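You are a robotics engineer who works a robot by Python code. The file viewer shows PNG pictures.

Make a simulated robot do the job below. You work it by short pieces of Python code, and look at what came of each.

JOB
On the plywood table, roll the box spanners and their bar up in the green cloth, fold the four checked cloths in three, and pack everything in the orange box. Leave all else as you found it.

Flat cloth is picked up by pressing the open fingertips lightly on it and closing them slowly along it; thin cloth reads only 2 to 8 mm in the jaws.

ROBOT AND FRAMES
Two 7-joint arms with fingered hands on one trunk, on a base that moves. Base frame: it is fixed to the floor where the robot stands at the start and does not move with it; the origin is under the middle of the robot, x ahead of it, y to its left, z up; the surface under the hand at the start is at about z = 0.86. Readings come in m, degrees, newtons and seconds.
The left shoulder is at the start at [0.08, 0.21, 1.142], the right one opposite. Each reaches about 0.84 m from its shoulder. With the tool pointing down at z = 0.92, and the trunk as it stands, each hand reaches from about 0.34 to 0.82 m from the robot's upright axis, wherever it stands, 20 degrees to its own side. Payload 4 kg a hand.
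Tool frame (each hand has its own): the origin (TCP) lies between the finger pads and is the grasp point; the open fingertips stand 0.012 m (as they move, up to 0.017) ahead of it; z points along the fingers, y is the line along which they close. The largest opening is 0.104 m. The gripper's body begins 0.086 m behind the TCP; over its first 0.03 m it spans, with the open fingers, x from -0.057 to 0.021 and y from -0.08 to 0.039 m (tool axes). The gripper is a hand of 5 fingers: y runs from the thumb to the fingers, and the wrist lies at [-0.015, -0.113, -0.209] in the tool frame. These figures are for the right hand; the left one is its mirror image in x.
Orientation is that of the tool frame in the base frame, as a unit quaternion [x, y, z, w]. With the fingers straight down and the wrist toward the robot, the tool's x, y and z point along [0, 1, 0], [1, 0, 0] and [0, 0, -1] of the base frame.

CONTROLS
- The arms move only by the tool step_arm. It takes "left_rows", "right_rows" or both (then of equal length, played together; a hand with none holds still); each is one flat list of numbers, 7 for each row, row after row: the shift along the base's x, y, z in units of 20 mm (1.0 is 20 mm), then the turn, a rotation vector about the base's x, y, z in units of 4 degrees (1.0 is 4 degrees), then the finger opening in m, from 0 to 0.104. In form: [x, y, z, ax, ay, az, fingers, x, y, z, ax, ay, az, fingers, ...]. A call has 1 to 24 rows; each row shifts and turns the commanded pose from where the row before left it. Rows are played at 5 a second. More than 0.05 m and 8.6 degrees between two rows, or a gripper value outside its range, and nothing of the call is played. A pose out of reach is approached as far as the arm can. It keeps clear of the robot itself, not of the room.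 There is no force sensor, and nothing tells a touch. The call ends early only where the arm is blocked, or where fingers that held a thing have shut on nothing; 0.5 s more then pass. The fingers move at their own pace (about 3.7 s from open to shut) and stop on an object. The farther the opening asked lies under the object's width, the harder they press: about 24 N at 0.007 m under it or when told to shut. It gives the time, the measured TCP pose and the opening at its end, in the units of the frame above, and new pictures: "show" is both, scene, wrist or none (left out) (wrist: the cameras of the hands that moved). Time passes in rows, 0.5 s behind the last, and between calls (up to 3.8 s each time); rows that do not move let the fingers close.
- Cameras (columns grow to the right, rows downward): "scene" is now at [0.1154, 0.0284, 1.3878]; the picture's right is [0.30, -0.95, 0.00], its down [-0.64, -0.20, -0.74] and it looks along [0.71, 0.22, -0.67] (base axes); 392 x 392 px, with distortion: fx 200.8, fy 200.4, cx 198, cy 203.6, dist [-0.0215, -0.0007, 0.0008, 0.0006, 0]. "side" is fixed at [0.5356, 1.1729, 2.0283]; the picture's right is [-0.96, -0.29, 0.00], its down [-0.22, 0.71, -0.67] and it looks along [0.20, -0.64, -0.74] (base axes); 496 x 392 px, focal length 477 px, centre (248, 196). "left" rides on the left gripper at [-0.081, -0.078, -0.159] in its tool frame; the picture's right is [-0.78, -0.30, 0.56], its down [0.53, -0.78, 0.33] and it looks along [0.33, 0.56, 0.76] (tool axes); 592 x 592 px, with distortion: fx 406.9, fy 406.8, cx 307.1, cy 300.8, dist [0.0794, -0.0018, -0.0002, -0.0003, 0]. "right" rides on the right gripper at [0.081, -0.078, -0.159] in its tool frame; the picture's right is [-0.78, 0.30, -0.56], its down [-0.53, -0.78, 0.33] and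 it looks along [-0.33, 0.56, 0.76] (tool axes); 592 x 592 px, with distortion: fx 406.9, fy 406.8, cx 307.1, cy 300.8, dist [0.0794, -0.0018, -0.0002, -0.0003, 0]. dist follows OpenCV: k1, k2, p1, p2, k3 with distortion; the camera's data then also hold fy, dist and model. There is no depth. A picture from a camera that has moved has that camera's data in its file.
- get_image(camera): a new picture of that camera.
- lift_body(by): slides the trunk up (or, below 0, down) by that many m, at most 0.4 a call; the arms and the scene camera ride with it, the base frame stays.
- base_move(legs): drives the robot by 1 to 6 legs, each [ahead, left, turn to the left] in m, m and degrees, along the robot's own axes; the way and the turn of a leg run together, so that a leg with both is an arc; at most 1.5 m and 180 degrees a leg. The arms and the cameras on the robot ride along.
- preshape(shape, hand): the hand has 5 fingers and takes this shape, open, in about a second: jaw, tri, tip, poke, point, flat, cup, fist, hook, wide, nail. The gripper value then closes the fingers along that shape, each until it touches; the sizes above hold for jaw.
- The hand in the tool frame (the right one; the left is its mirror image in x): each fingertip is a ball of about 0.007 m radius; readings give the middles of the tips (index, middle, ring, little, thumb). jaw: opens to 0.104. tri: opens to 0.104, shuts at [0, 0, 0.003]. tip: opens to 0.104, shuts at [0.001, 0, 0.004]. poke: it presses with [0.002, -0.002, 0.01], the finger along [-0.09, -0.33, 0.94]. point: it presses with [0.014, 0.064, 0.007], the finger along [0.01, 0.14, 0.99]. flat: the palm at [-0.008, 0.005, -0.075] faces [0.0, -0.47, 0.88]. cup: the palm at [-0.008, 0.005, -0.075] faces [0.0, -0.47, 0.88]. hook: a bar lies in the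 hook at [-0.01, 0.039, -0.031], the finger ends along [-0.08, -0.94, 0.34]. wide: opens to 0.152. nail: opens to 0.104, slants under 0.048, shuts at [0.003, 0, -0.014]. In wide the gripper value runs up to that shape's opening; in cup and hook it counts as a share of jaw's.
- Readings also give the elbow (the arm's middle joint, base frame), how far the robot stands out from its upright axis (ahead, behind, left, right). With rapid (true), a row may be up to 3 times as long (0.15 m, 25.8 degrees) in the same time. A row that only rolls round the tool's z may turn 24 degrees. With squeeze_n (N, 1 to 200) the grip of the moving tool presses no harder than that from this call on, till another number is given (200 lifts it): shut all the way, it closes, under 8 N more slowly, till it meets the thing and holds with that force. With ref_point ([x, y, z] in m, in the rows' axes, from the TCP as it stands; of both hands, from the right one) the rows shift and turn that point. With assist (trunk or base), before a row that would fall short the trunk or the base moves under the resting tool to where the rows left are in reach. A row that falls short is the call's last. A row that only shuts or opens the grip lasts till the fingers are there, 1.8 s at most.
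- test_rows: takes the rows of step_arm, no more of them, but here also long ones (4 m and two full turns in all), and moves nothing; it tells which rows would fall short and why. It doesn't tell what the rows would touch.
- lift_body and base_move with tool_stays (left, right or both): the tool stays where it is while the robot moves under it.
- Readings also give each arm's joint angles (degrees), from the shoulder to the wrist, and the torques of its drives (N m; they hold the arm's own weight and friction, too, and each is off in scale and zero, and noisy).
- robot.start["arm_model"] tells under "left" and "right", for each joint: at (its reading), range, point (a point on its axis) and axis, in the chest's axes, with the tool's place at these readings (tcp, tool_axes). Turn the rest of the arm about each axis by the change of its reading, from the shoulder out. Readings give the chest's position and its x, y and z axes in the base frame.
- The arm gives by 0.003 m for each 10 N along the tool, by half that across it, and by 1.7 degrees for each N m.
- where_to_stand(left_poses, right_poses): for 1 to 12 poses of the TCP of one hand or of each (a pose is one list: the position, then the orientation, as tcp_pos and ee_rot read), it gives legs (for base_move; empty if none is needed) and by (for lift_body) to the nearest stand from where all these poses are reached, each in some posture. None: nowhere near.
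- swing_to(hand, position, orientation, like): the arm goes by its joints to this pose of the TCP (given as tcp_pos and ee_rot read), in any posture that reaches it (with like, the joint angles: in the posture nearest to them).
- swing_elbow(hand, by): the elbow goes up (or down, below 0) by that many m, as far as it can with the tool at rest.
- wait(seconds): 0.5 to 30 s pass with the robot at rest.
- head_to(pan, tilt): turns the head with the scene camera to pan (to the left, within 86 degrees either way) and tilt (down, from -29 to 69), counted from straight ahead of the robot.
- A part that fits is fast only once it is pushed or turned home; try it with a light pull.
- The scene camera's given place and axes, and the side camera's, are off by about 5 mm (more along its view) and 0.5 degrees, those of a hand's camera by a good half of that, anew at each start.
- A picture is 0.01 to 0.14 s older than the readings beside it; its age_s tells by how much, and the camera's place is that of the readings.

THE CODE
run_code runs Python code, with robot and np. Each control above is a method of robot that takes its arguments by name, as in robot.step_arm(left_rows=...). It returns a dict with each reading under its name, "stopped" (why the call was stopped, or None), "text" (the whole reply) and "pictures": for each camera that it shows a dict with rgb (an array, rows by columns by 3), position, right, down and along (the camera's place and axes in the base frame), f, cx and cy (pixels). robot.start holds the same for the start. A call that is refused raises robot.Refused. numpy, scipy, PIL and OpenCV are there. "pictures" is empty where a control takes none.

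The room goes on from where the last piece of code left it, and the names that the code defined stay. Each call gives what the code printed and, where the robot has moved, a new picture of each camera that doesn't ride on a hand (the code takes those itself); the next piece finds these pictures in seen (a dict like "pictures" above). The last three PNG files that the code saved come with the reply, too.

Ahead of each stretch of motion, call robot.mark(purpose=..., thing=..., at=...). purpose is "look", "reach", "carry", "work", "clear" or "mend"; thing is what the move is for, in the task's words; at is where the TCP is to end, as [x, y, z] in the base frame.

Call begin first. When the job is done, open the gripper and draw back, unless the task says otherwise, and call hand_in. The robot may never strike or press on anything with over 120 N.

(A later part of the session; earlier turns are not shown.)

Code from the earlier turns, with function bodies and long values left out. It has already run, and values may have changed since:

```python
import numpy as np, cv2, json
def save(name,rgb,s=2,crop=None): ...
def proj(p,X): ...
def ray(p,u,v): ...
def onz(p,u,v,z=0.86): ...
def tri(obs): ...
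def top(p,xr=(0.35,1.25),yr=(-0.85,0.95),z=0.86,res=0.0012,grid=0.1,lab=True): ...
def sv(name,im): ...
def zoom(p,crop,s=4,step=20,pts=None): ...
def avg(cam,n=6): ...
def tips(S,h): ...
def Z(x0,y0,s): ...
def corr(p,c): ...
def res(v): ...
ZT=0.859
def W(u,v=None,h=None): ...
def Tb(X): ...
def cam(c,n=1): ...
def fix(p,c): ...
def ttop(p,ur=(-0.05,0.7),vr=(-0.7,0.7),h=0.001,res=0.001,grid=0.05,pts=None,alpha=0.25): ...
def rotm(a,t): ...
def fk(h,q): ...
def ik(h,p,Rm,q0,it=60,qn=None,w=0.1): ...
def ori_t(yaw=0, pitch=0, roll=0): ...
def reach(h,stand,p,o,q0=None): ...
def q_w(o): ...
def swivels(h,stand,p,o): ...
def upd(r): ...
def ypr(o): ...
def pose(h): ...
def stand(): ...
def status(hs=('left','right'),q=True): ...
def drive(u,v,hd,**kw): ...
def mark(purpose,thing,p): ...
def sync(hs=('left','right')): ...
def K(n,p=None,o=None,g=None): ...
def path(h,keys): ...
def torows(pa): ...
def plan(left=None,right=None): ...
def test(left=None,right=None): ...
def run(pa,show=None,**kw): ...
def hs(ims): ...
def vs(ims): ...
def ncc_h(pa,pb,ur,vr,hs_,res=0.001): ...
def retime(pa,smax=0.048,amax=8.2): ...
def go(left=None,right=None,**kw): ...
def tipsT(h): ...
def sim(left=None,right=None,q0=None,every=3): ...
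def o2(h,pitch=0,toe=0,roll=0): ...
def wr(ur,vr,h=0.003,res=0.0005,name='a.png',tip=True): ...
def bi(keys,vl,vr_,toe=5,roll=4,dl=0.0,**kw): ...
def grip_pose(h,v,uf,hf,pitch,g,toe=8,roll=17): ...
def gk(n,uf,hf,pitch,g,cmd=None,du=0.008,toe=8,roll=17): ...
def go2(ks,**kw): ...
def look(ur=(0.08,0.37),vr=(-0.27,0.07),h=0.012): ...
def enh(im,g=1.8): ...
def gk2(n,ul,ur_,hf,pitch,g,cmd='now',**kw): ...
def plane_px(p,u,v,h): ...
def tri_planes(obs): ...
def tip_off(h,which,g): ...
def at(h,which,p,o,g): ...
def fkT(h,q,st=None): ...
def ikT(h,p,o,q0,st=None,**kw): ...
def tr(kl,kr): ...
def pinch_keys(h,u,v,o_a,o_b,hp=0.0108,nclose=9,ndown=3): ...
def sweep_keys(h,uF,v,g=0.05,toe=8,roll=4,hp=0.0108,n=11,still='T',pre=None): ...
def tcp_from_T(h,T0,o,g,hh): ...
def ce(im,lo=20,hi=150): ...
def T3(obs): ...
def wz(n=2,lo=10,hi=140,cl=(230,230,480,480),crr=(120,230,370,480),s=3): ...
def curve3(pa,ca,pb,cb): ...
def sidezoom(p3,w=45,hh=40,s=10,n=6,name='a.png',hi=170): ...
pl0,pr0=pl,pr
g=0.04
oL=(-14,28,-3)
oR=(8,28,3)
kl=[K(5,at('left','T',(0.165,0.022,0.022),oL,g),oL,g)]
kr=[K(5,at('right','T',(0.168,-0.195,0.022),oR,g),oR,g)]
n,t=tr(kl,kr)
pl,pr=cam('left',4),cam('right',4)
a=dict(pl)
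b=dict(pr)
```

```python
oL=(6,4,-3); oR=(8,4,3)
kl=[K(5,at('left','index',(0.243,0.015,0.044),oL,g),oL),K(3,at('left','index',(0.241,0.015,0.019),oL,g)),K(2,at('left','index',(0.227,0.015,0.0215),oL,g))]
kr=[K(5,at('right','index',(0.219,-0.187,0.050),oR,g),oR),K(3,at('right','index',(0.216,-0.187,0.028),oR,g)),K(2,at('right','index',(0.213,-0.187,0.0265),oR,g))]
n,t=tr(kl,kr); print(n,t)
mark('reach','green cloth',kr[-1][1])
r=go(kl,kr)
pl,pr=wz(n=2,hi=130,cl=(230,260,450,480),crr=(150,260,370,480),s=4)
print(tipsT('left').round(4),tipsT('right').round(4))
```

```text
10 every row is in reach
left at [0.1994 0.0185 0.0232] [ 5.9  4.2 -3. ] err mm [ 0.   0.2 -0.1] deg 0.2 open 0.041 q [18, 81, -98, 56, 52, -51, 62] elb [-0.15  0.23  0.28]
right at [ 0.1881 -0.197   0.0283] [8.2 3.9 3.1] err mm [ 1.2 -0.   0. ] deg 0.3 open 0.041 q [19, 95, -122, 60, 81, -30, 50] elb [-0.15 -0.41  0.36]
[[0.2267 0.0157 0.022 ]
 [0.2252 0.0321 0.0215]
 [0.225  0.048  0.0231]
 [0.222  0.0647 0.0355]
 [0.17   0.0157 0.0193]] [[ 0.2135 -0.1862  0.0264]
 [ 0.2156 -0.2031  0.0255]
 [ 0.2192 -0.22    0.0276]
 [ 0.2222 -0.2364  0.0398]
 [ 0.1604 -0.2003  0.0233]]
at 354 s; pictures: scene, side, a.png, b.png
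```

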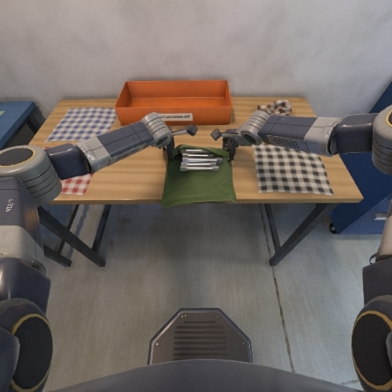

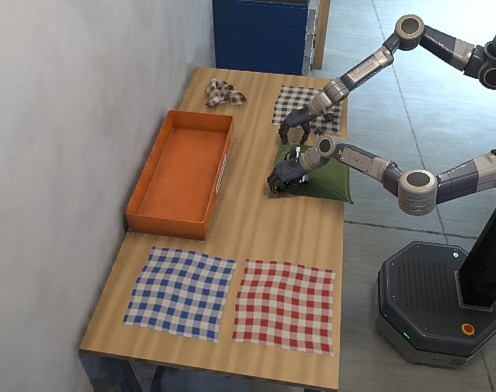

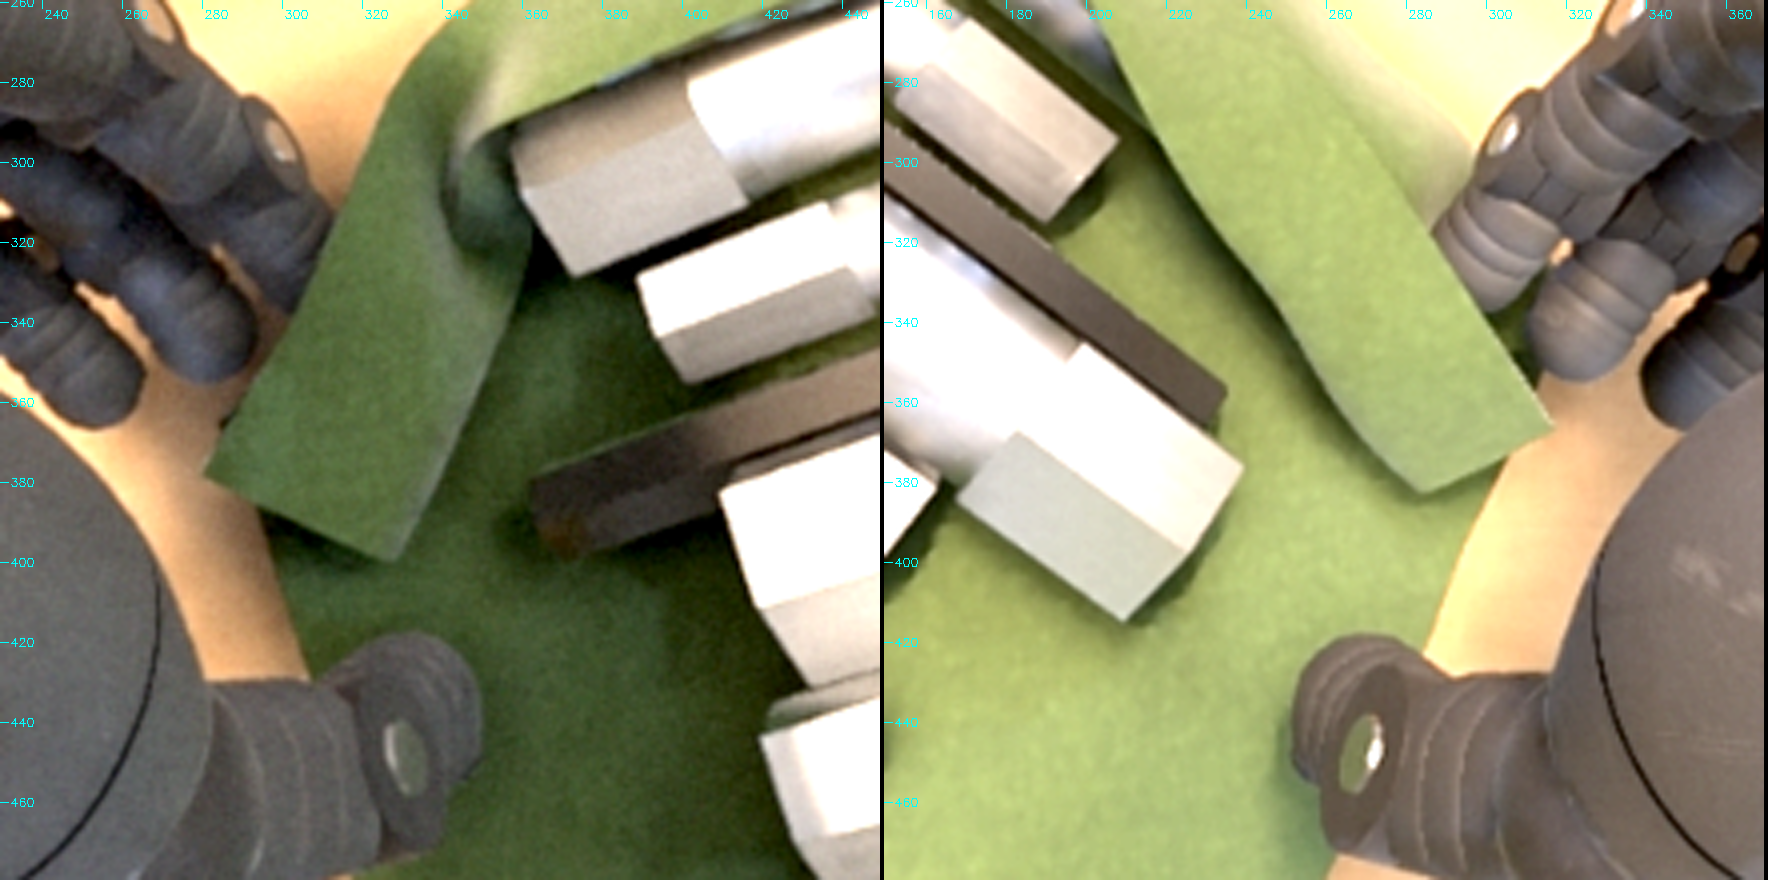

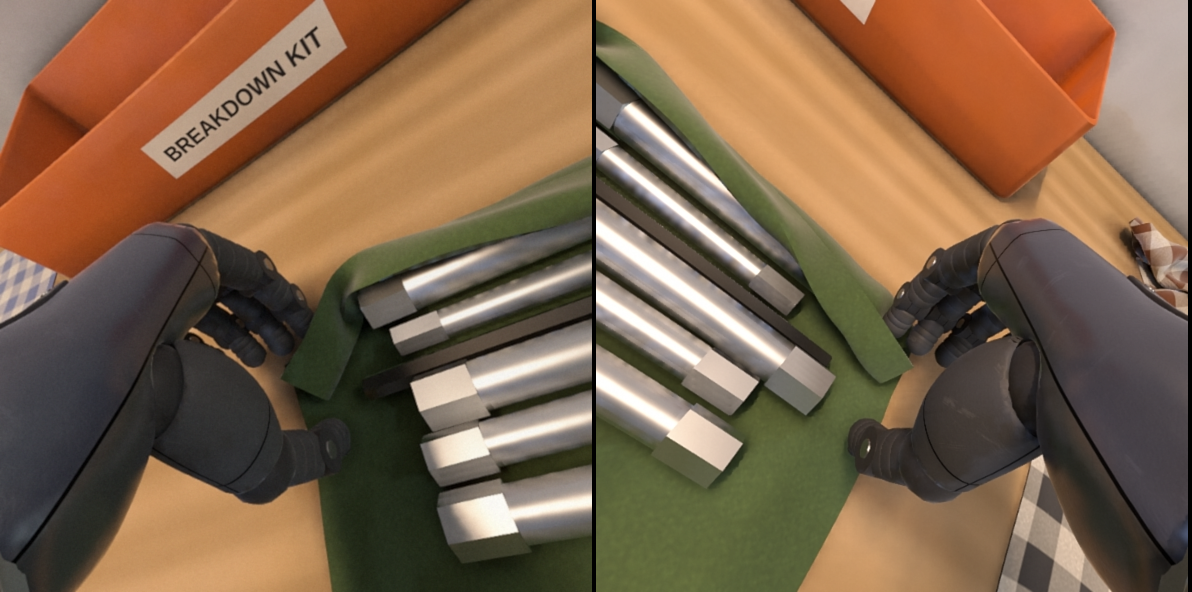

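```python
kl=[K(1,None,None,0.036),K(8,at('left','index',(0.220,0.015,0.0225),oL,0.002),None,(0.0,)),K(3)]
kr=[K(1,None,None,0.036),K(8,at('right','index',(0.211,-0.185,0.0245),oR,0.002),None,(0.0,)),K(3)]
r=go(kl,kr,squeeze_n=8)
pl,pr=wz(n=1,hi=130,cl=(230,260,450,480),crr=(150,260,370,480),s=4)
print(tipsT('left').round(4),tipsT('right').round(4))
```

```text
left at [0.2113 0.0197 0.0254] [ 5.9  4.1 -3. ] err mm [ 0.2 -0.6 -0.2] deg 0.2 open 0.0 q [16, 81, -96, 52, 54, -50, 58] elb [-0.15  0.22  0.28]
right at [ 0.2051 -0.1929  0.0273] [8.1 3.9 3.2] err mm [ 1.4 -0.6 -0.3] deg 0.3 open 0.0 q [17, 93, -120, 54, 84, -31, 44] elb [-0.14 -0.4   0.35]
[[0.2164 0.0136 0.021 ]
 [0.2122 0.0302 0.0199]
 [0.2093 0.0467 0.0239]
 [0.2073 0.063  0.0351]
 [0.2026 0.0173 0.0214]] [[ 0.2078 -0.1857  0.024 ]
 [ 0.2083 -0.2046  0.0213]
 [ 0.2091 -0.2197  0.026 ]
 [ 0.2115 -0.2345  0.0369]
 [ 0.1974 -0.1931  0.023 ]]
at 357 s; pictures: scene, side, a.png, b.png
```

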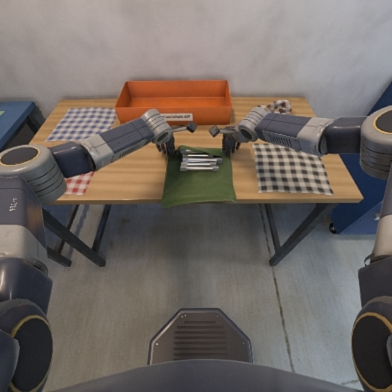

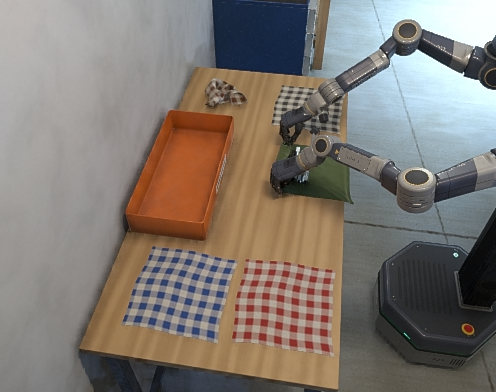

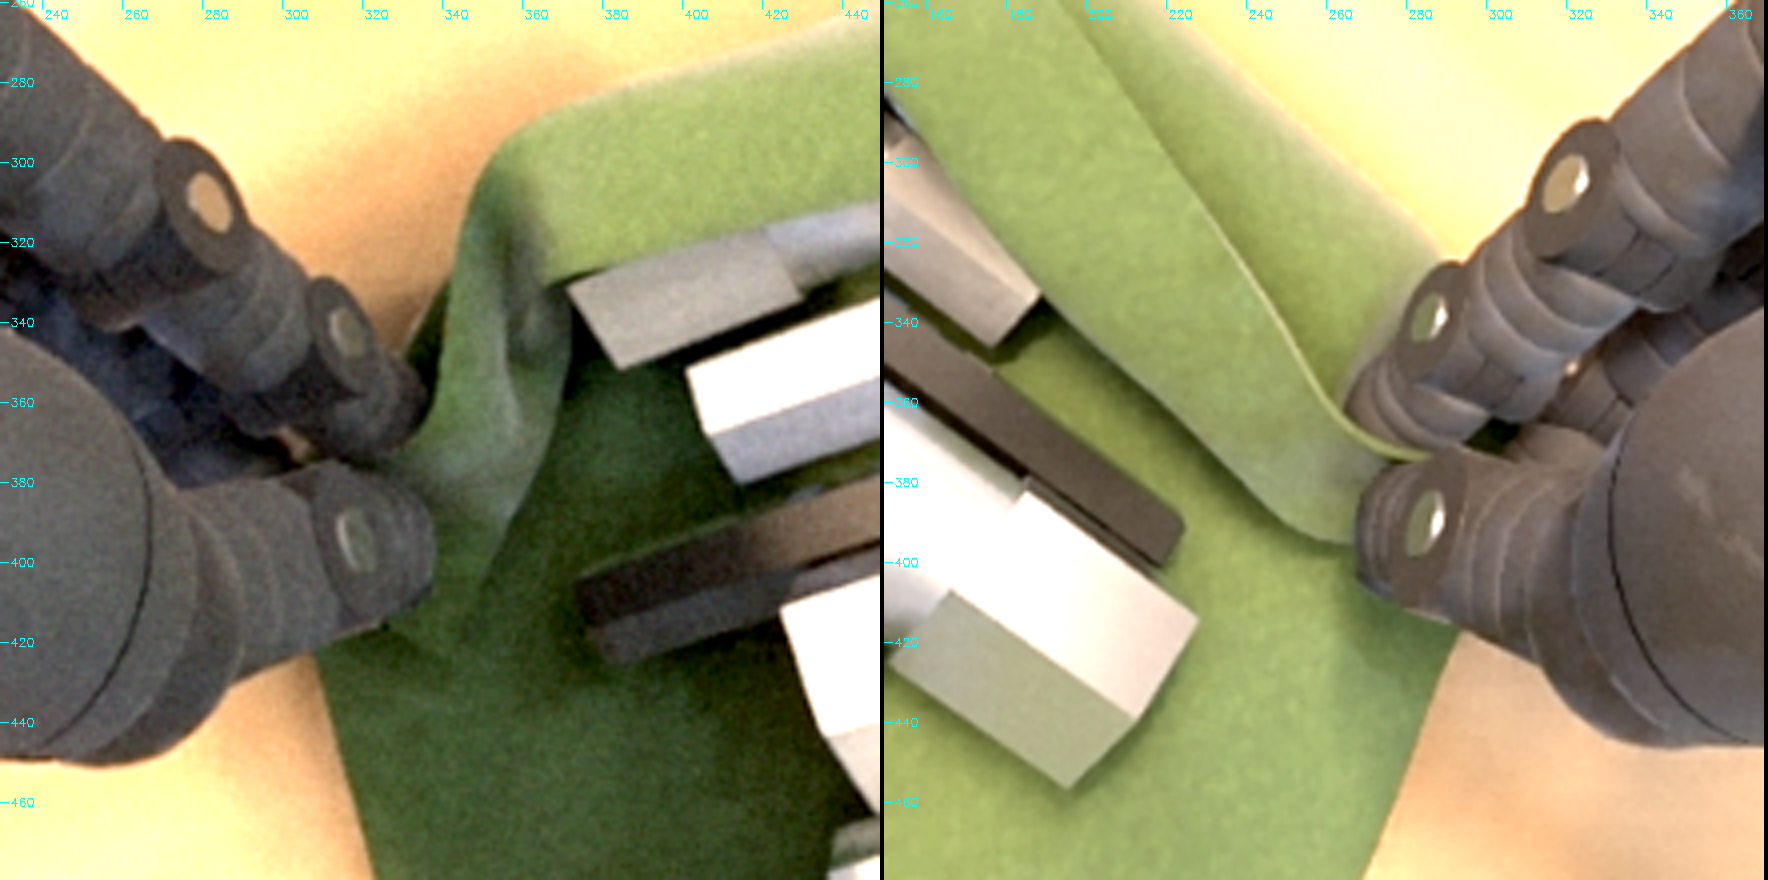

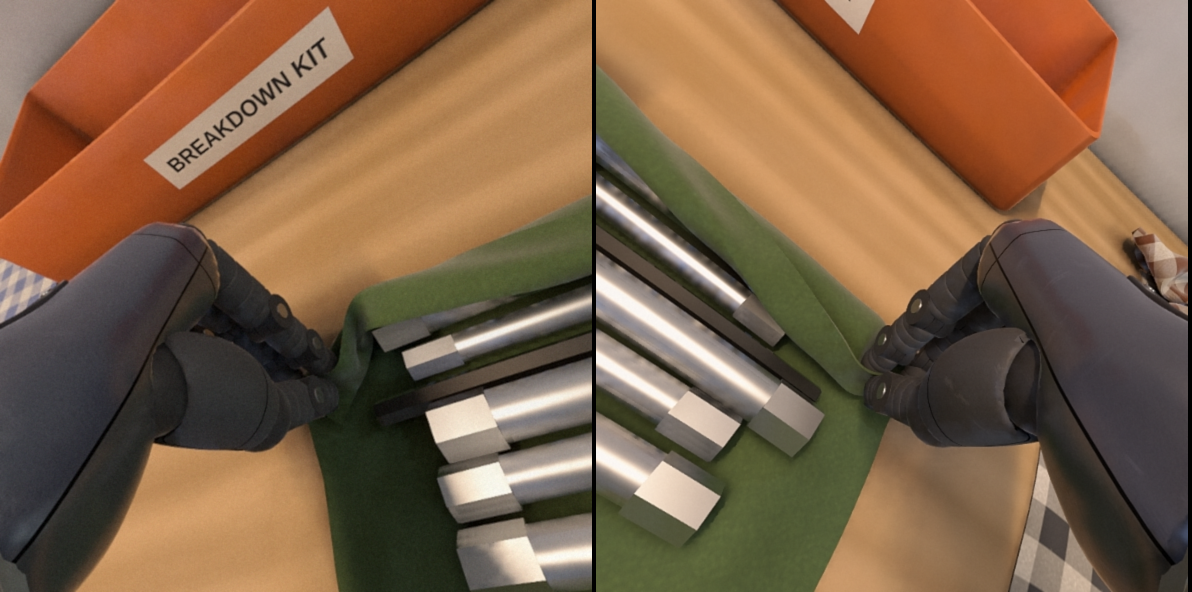

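```python
kl=[K(5,(0.212,0.024,0.055))]
kr=[K(5,(0.207,-0.194,0.058))]
mark('work','green cloth',(0.207,-0.194,0.058))
r=go(kl,kr,squeeze_n=10)
pl,pr=wz(n=1,hi=130,cl=(230,260,450,480),crr=(150,260,370,480),s=4)
```

```text
left at [0.2117 0.0239 0.0547] [ 5.9  4.1 -3. ] err mm [-0.3 -0.1 -0.3] deg 0.2 open 0.0 q [18, 84, -94, 54, 56, -53, 56] elb [-0.15  0.23  0.29]
right at [ 0.2085 -0.1937  0.0578] [8.2 3.9 3.1] err mm [ 1.5  0.3 -0.2] deg 0.3 open 0.0 q [17, 96, -118, 54, 88, -34, 41] elb [-0.15 -0.4   0.36]
at 358 s; pictures: scene, side, a.png, b.png
```

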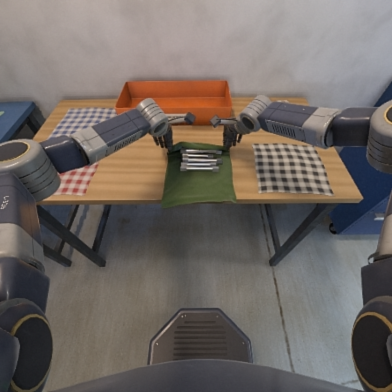

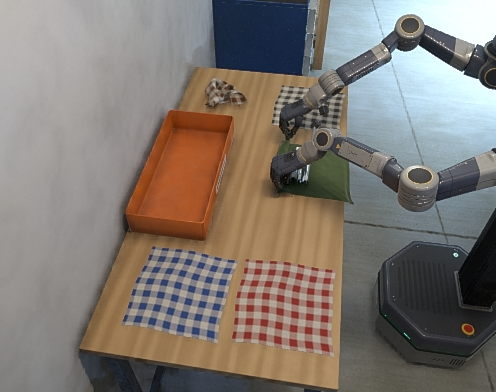

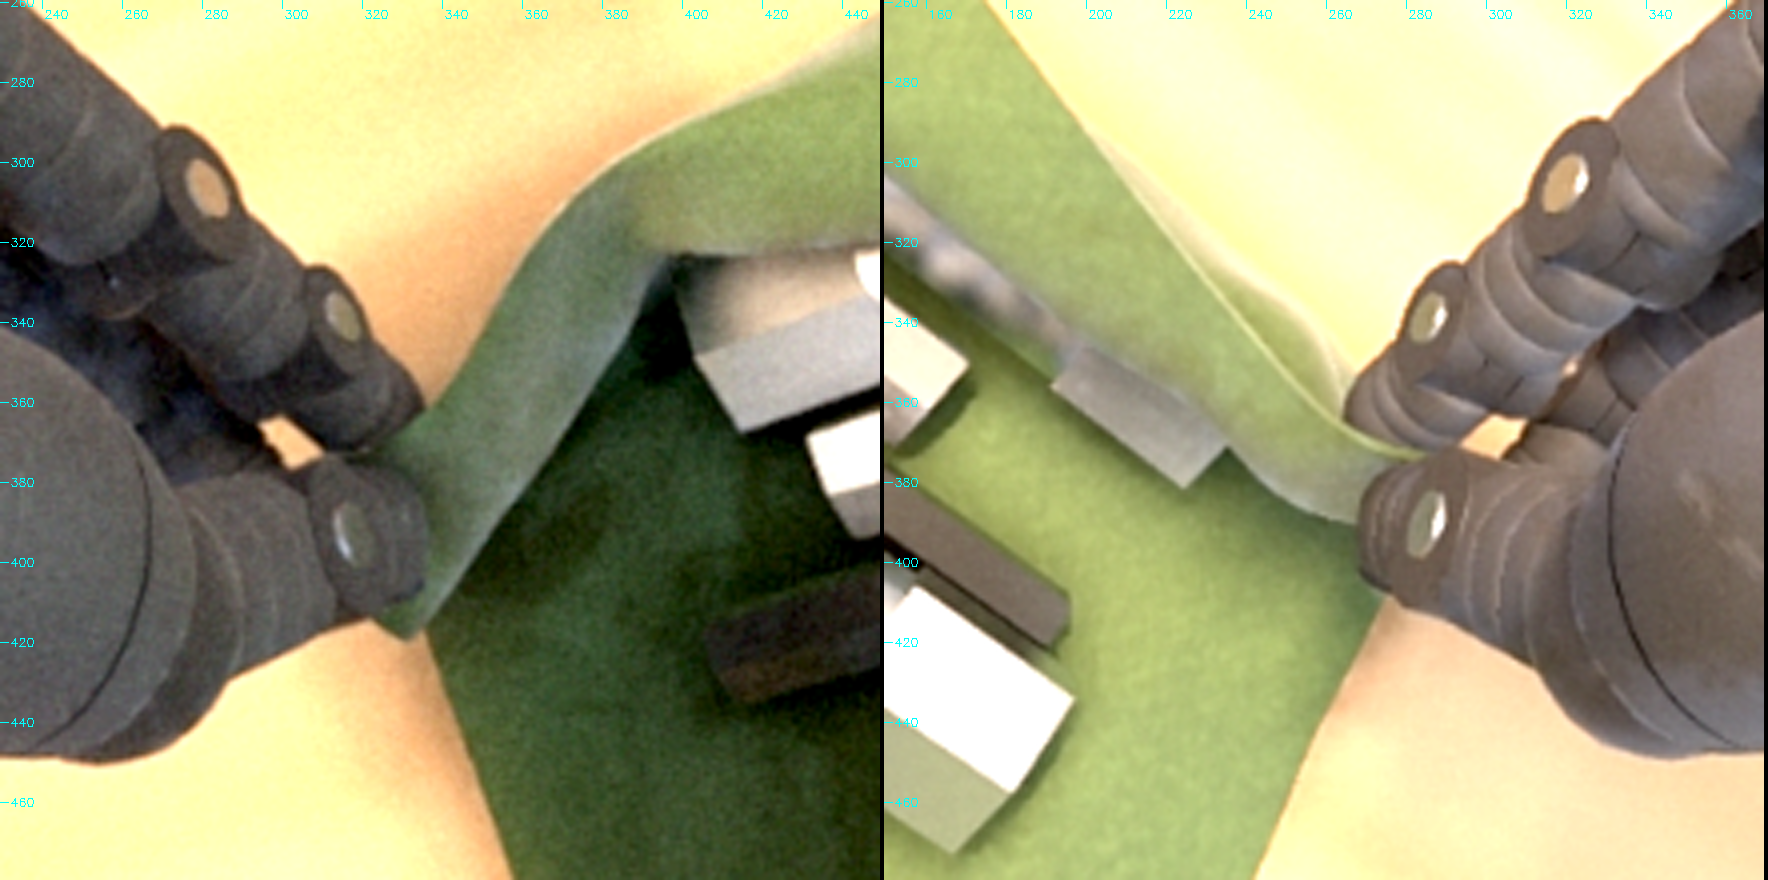

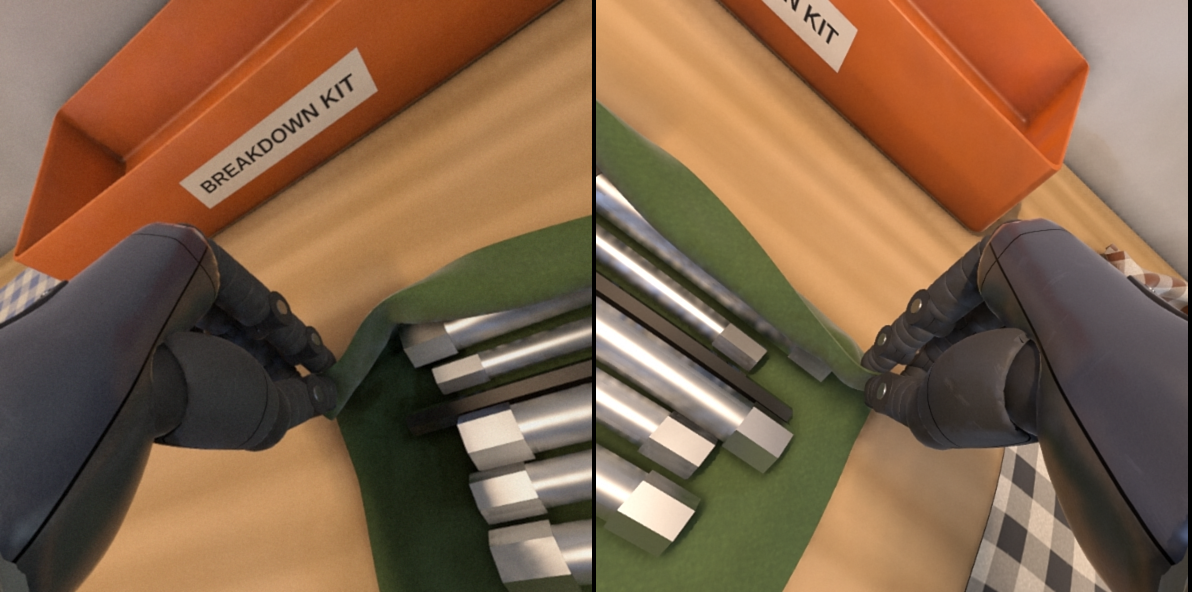

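```python
oL=(-4,4,-3); oR=(8,4,3)
kl=[K(4,(0.222,0.026,0.086),'X'),K(6,(0.196,0.026,0.114),oL)]
kr=[K(4,(0.214,-0.196,0.088),'X'),K(6,(0.190,-0.196,0.114),oR)]
mark('work','green cloth',(0.19,-0.196,0.114))
r=go(kl,kr,squeeze_n=12)
pl,pr,ps,pd=look((-0.05,0.30),(-0.30,0.1),0.012)
```

```text
left at [0.1961 0.0251 0.1135] [-3.9  3.8 -3. ] err mm [ 0.1 -0.9 -0.5] deg 0.2 open 0.0 q [23, 89, -90, 61, 65, -55, 42] elb [-0.16  0.26  0.32]
right at [ 0.1913 -0.1959  0.1135] [8.2 3.9 3.2] err mm [ 1.3  0.1 -0.5] deg 0.3 open 0.0 q [21, 103, -116, 62, 90, -38, 42] elb [-0.16 -0.42  0.4 ]
at 361 s; pictures: scene, side, a.png, b.png
```

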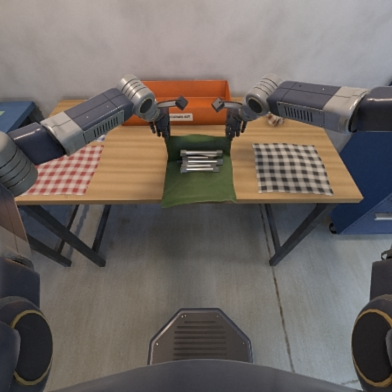

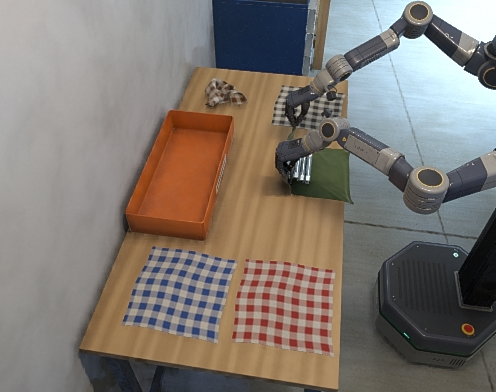

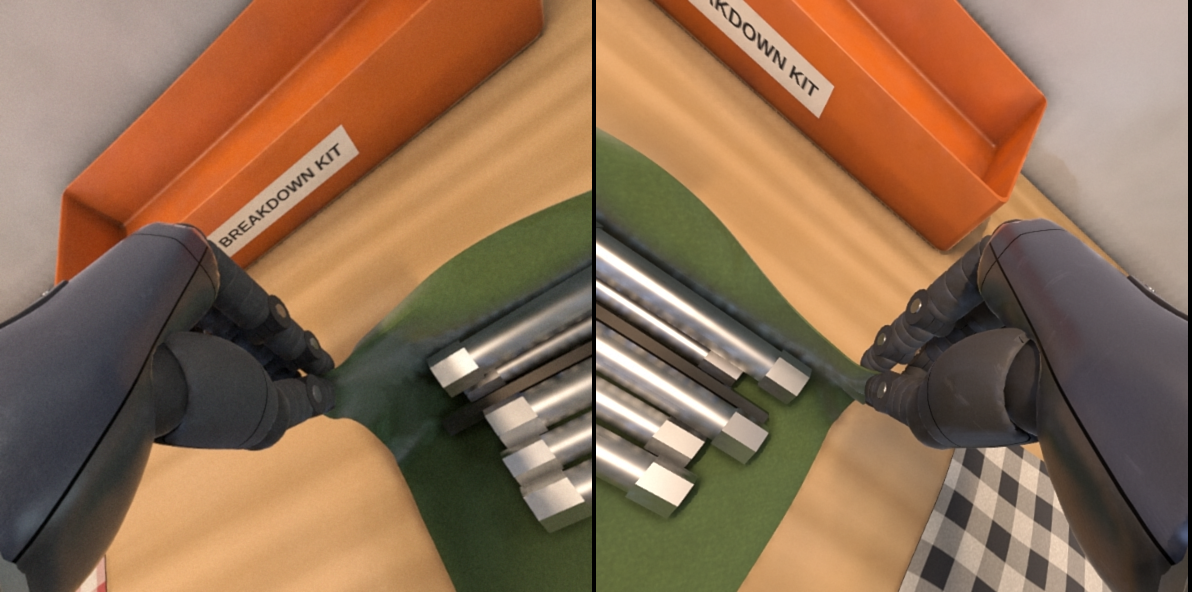

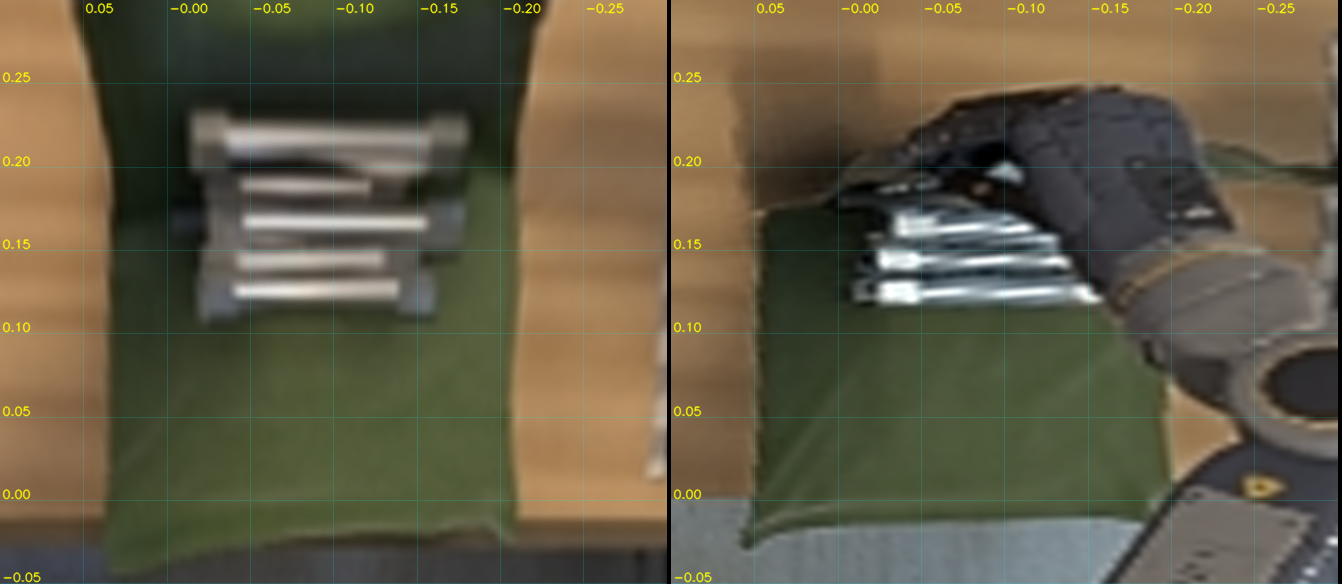

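```python
pl,pr,ps,pd=look((-0.06,0.37),(-0.30,0.12))
sv('c.png',hs([cv2.resize(ps['rgb'],None,fx=2,fy=2,interpolation=cv2.INTER_CUBIC),cv2.resize(pd['rgb'],None,fx=2,fy=2,interpolation=cv2.INTER_CUBIC)]))
status()
```

```text
left [0.1961 0.0251 0.1135] [-3.9  3.8 -3. ] open 0.0 elb [-0.16  0.26  0.32] ('q', [23.1, 88.8, -90.0, 60.9, 65.2, -54.7, 42.3], 'tq', [0.16, 15.79, 4.97, 0.52, -0.45, 0.75, -0.06])
right [ 0.1913 -0.1959  0.1135] [8.2 3.9 3.2] open 0.0 elb [-0.16 -0.42  0.4 ] ('q', [21.1, 103.4, -115.6, 62.2, 90.1, -38.4, 42.0], 'tq', [-0.17, 15.79, 5.8, -1.4, -0.33, 0.67, -0.2])
t 360.9 stand [-0.506 -0.088  0.1    0.042] stopped None
at 361 s; pictures: a.png, b.png, c.png
```

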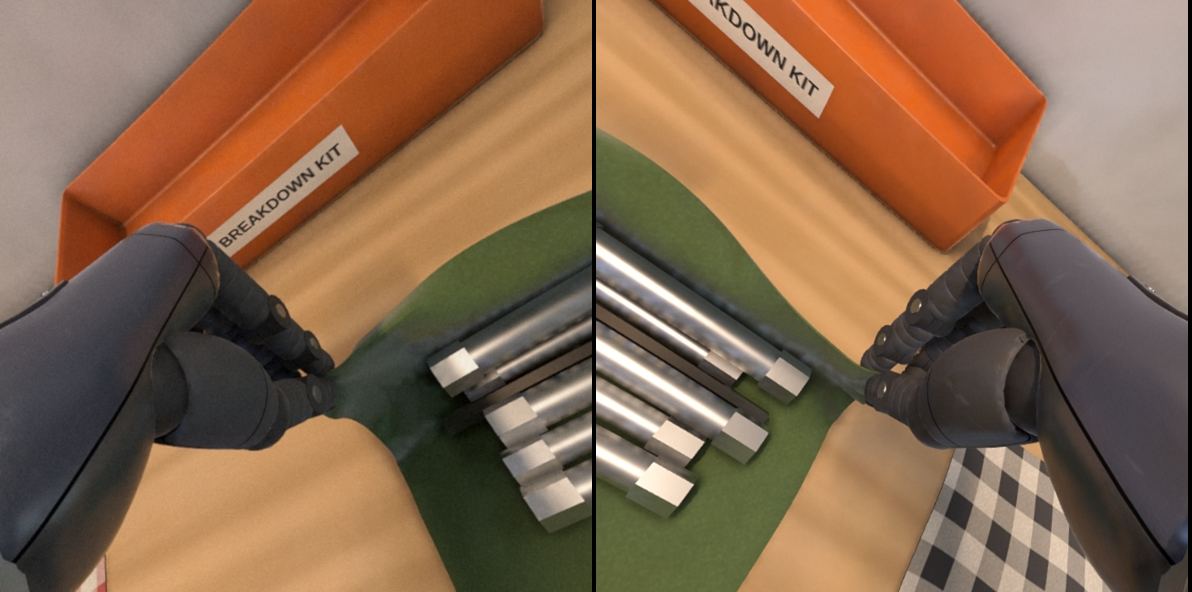

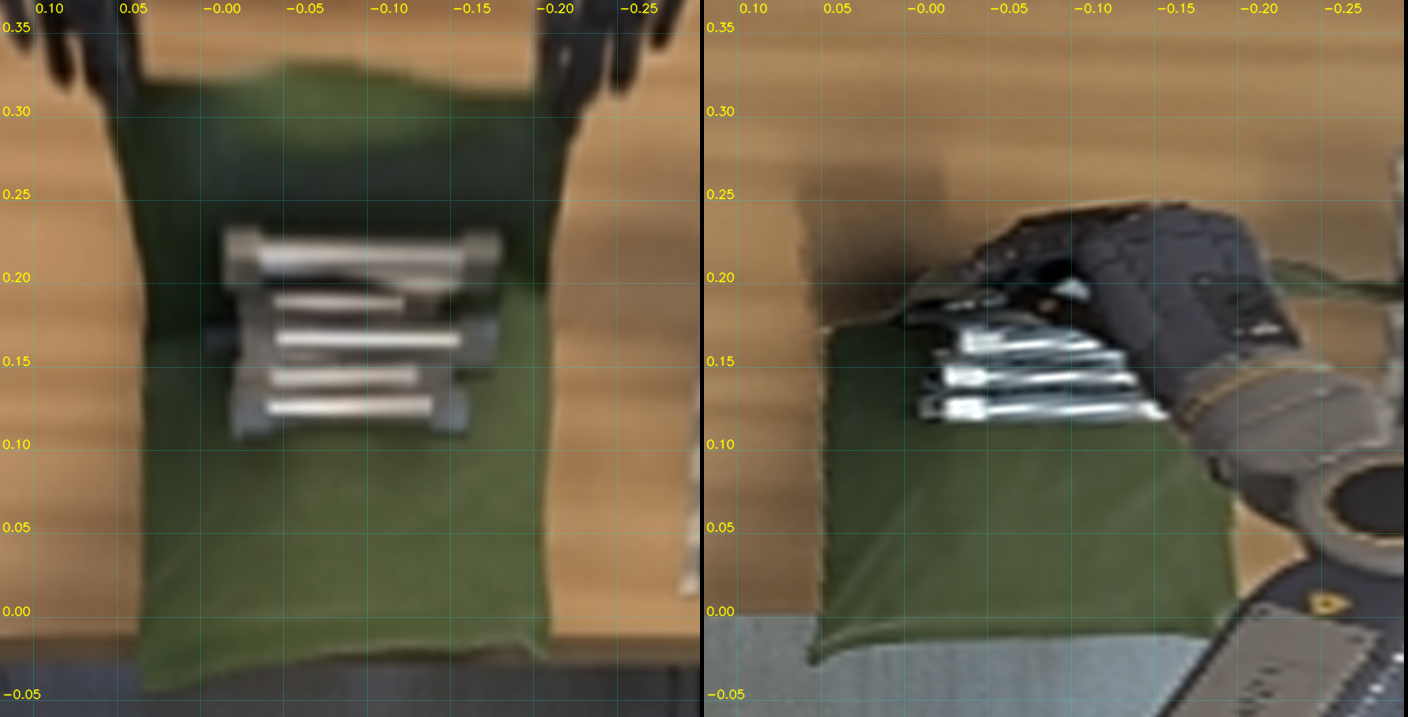

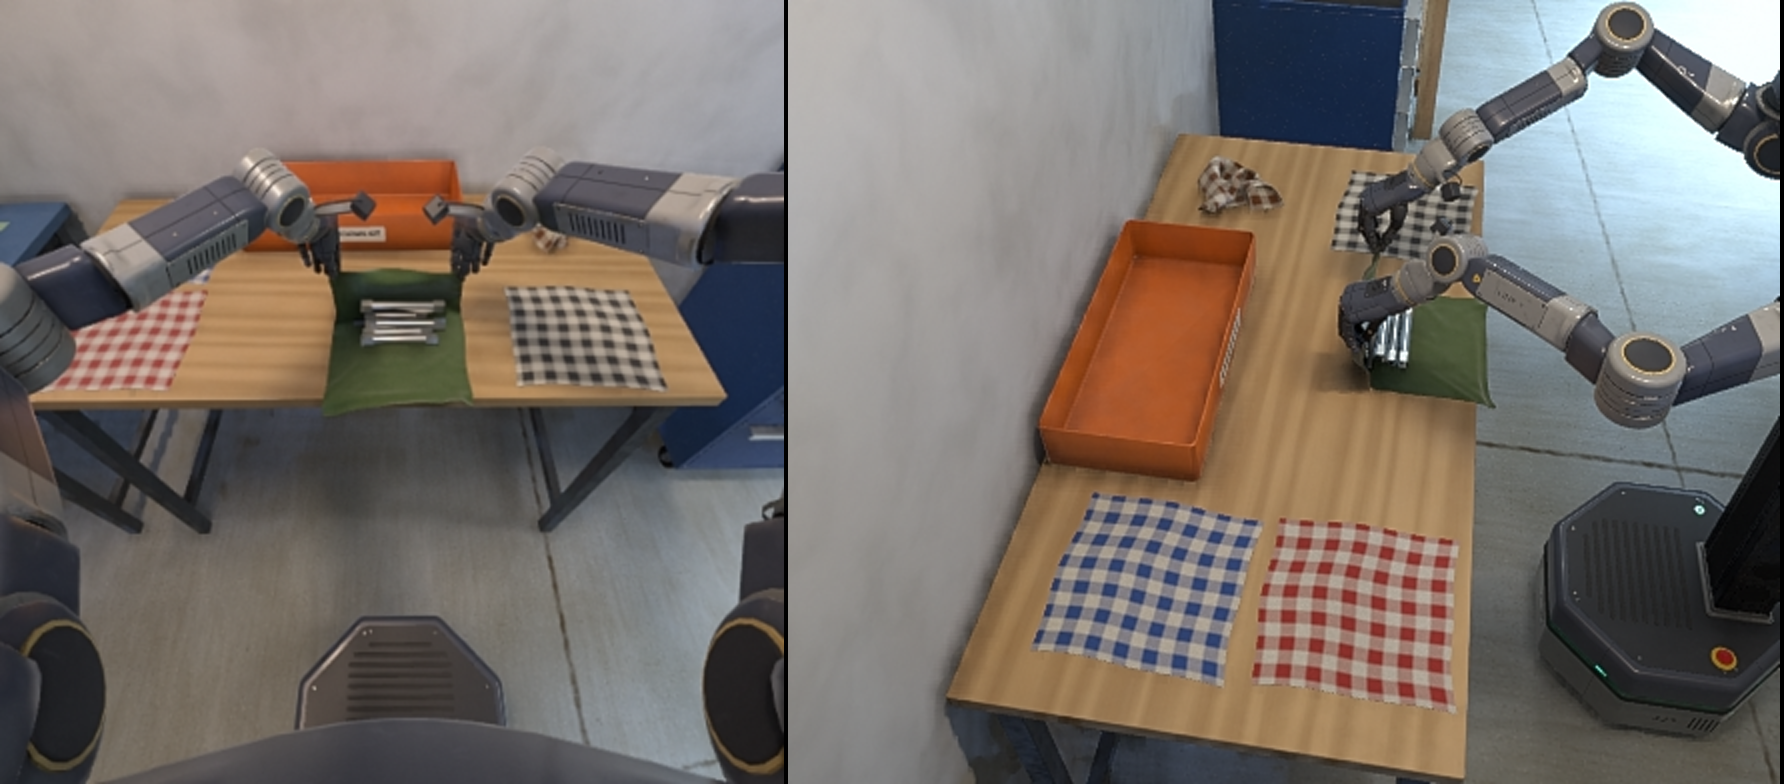

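```python
mark('work','green cloth: lay the far flap over the box spanners',(0.135,0.026,0.07))
kl=[K(3,(0.172,0.028,0.110),(-4,10,-3)),K(3,(0.140,0.030,0.088),(-5,18,-3))]
kr=[K(3,(0.168,-0.198,0.110),(7,10,3)),K(3,(0.138,-0.200,0.088),(6,18,3))]
print(tr(kl,kr))
r=go(kl,kr); status(q=False)
pl,pr,ps,pd=look((-0.06,0.30),(-0.30,0.12),0.025)
```

```text
(6, 'every row is in reach')
left at [0.1396 0.0294 0.0883] [-5.2 17.6 -2.9] err mm [-0.4 -0.6  0.3] deg 0.4 open 0.0 q [37, 82, -97, 88, 34, -49, 69] elb [-0.2   0.32  0.29]
right at [ 0.1392 -0.1999  0.0872] [ 5.6 17.8  3.3] err mm [ 1.2  0.1 -0.8] deg 0.5 open 0.0 q [32, 100, -116, 88, 36, -38, 92] elb [-0.18 -0.47  0.38]
left [0.1396 0.0294 0.0883] [-5.2 17.6 -2.9] open 0.0 elb [-0.2   0.32  0.29] 
right [ 0.1392 -0.1999  0.0872] [ 5.6 17.8  3.3] open 0.0 elb [-0.18 -0.47  0.38] 
t 362.5 stand [-0.506 -0.088  0.1    0.043] stopped None
at 363 s; pictures: scene, side, a.png, b.png
```

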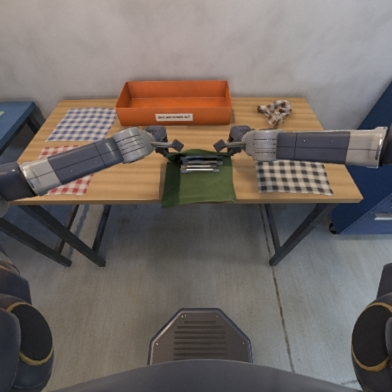

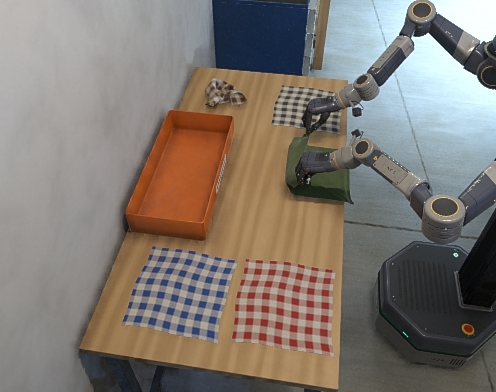

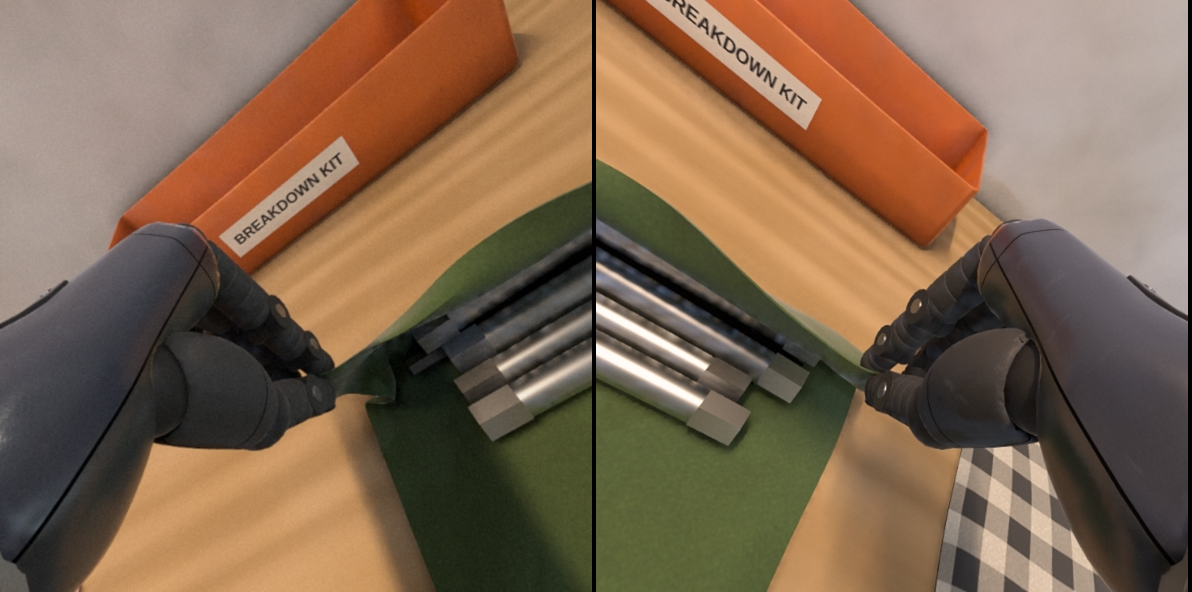

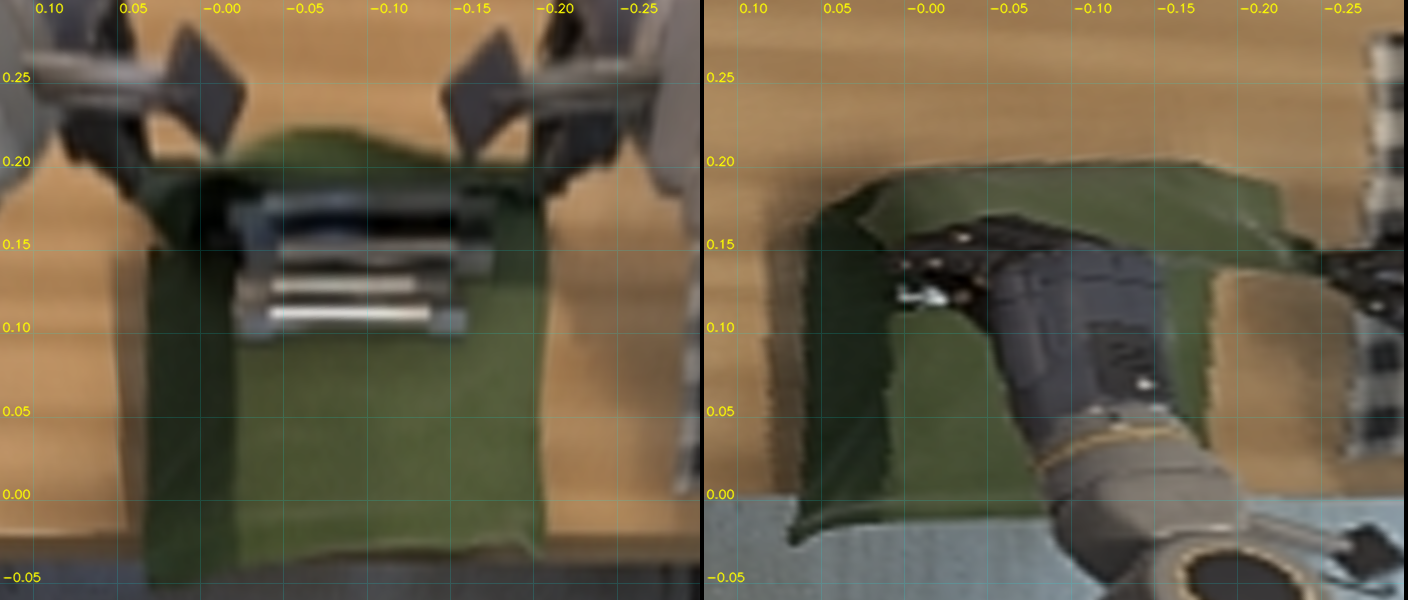

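```python
mark('work','green cloth: lay the far flap over the box spanners',(0.108,0.032,0.04))
kl=[K(2,(0.118,0.032,0.066),(-5,21,-3)),K(3,(0.106,0.033,0.036),(-5,22,-3))]
kr=[K(2,(0.117,-0.201,0.066),(5,21,3)),K(3,(0.106,-0.202,0.036),(5,22,3))]
print(tr(kl,kr))
r=go(kl,kr); status(q=False)
pl,pr,ps,pd=look((-0.06,0.30),(-0.30,0.12),0.025)
```

```text
(5, 'every row is in reach')
left at [0.106  0.0317 0.036 ] [-5.  21.8 -3.2] err mm [-0.  -1.3  0. ] deg 0.3 open 0.0 q [42, 71, -102, 94, 13, -49, 78] elb [-0.23  0.33  0.23]
right at [ 0.1071 -0.2022  0.0351] [ 5.  21.9  2.9] err mm [ 1.1 -0.2 -0.9] deg 0.1 open 0.0 q [35, 88, -118, 94, 13, -46, 103] elb [-0.19 -0.49  0.32]
left [0.106  0.0317 0.036 ] [-5.  21.8 -3.2] open 0.0 elb [-0.23  0.33  0.23] 
right [ 0.1071 -0.2022  0.0351] [ 5.  21.9  2.9] open 0.0 elb [-0.19 -0.49  0.32] 
t 364.3 stand [-0.506 -0.088  0.1    0.043] stopped None
at 364 s; pictures: scene, side, a.png, b.png
```

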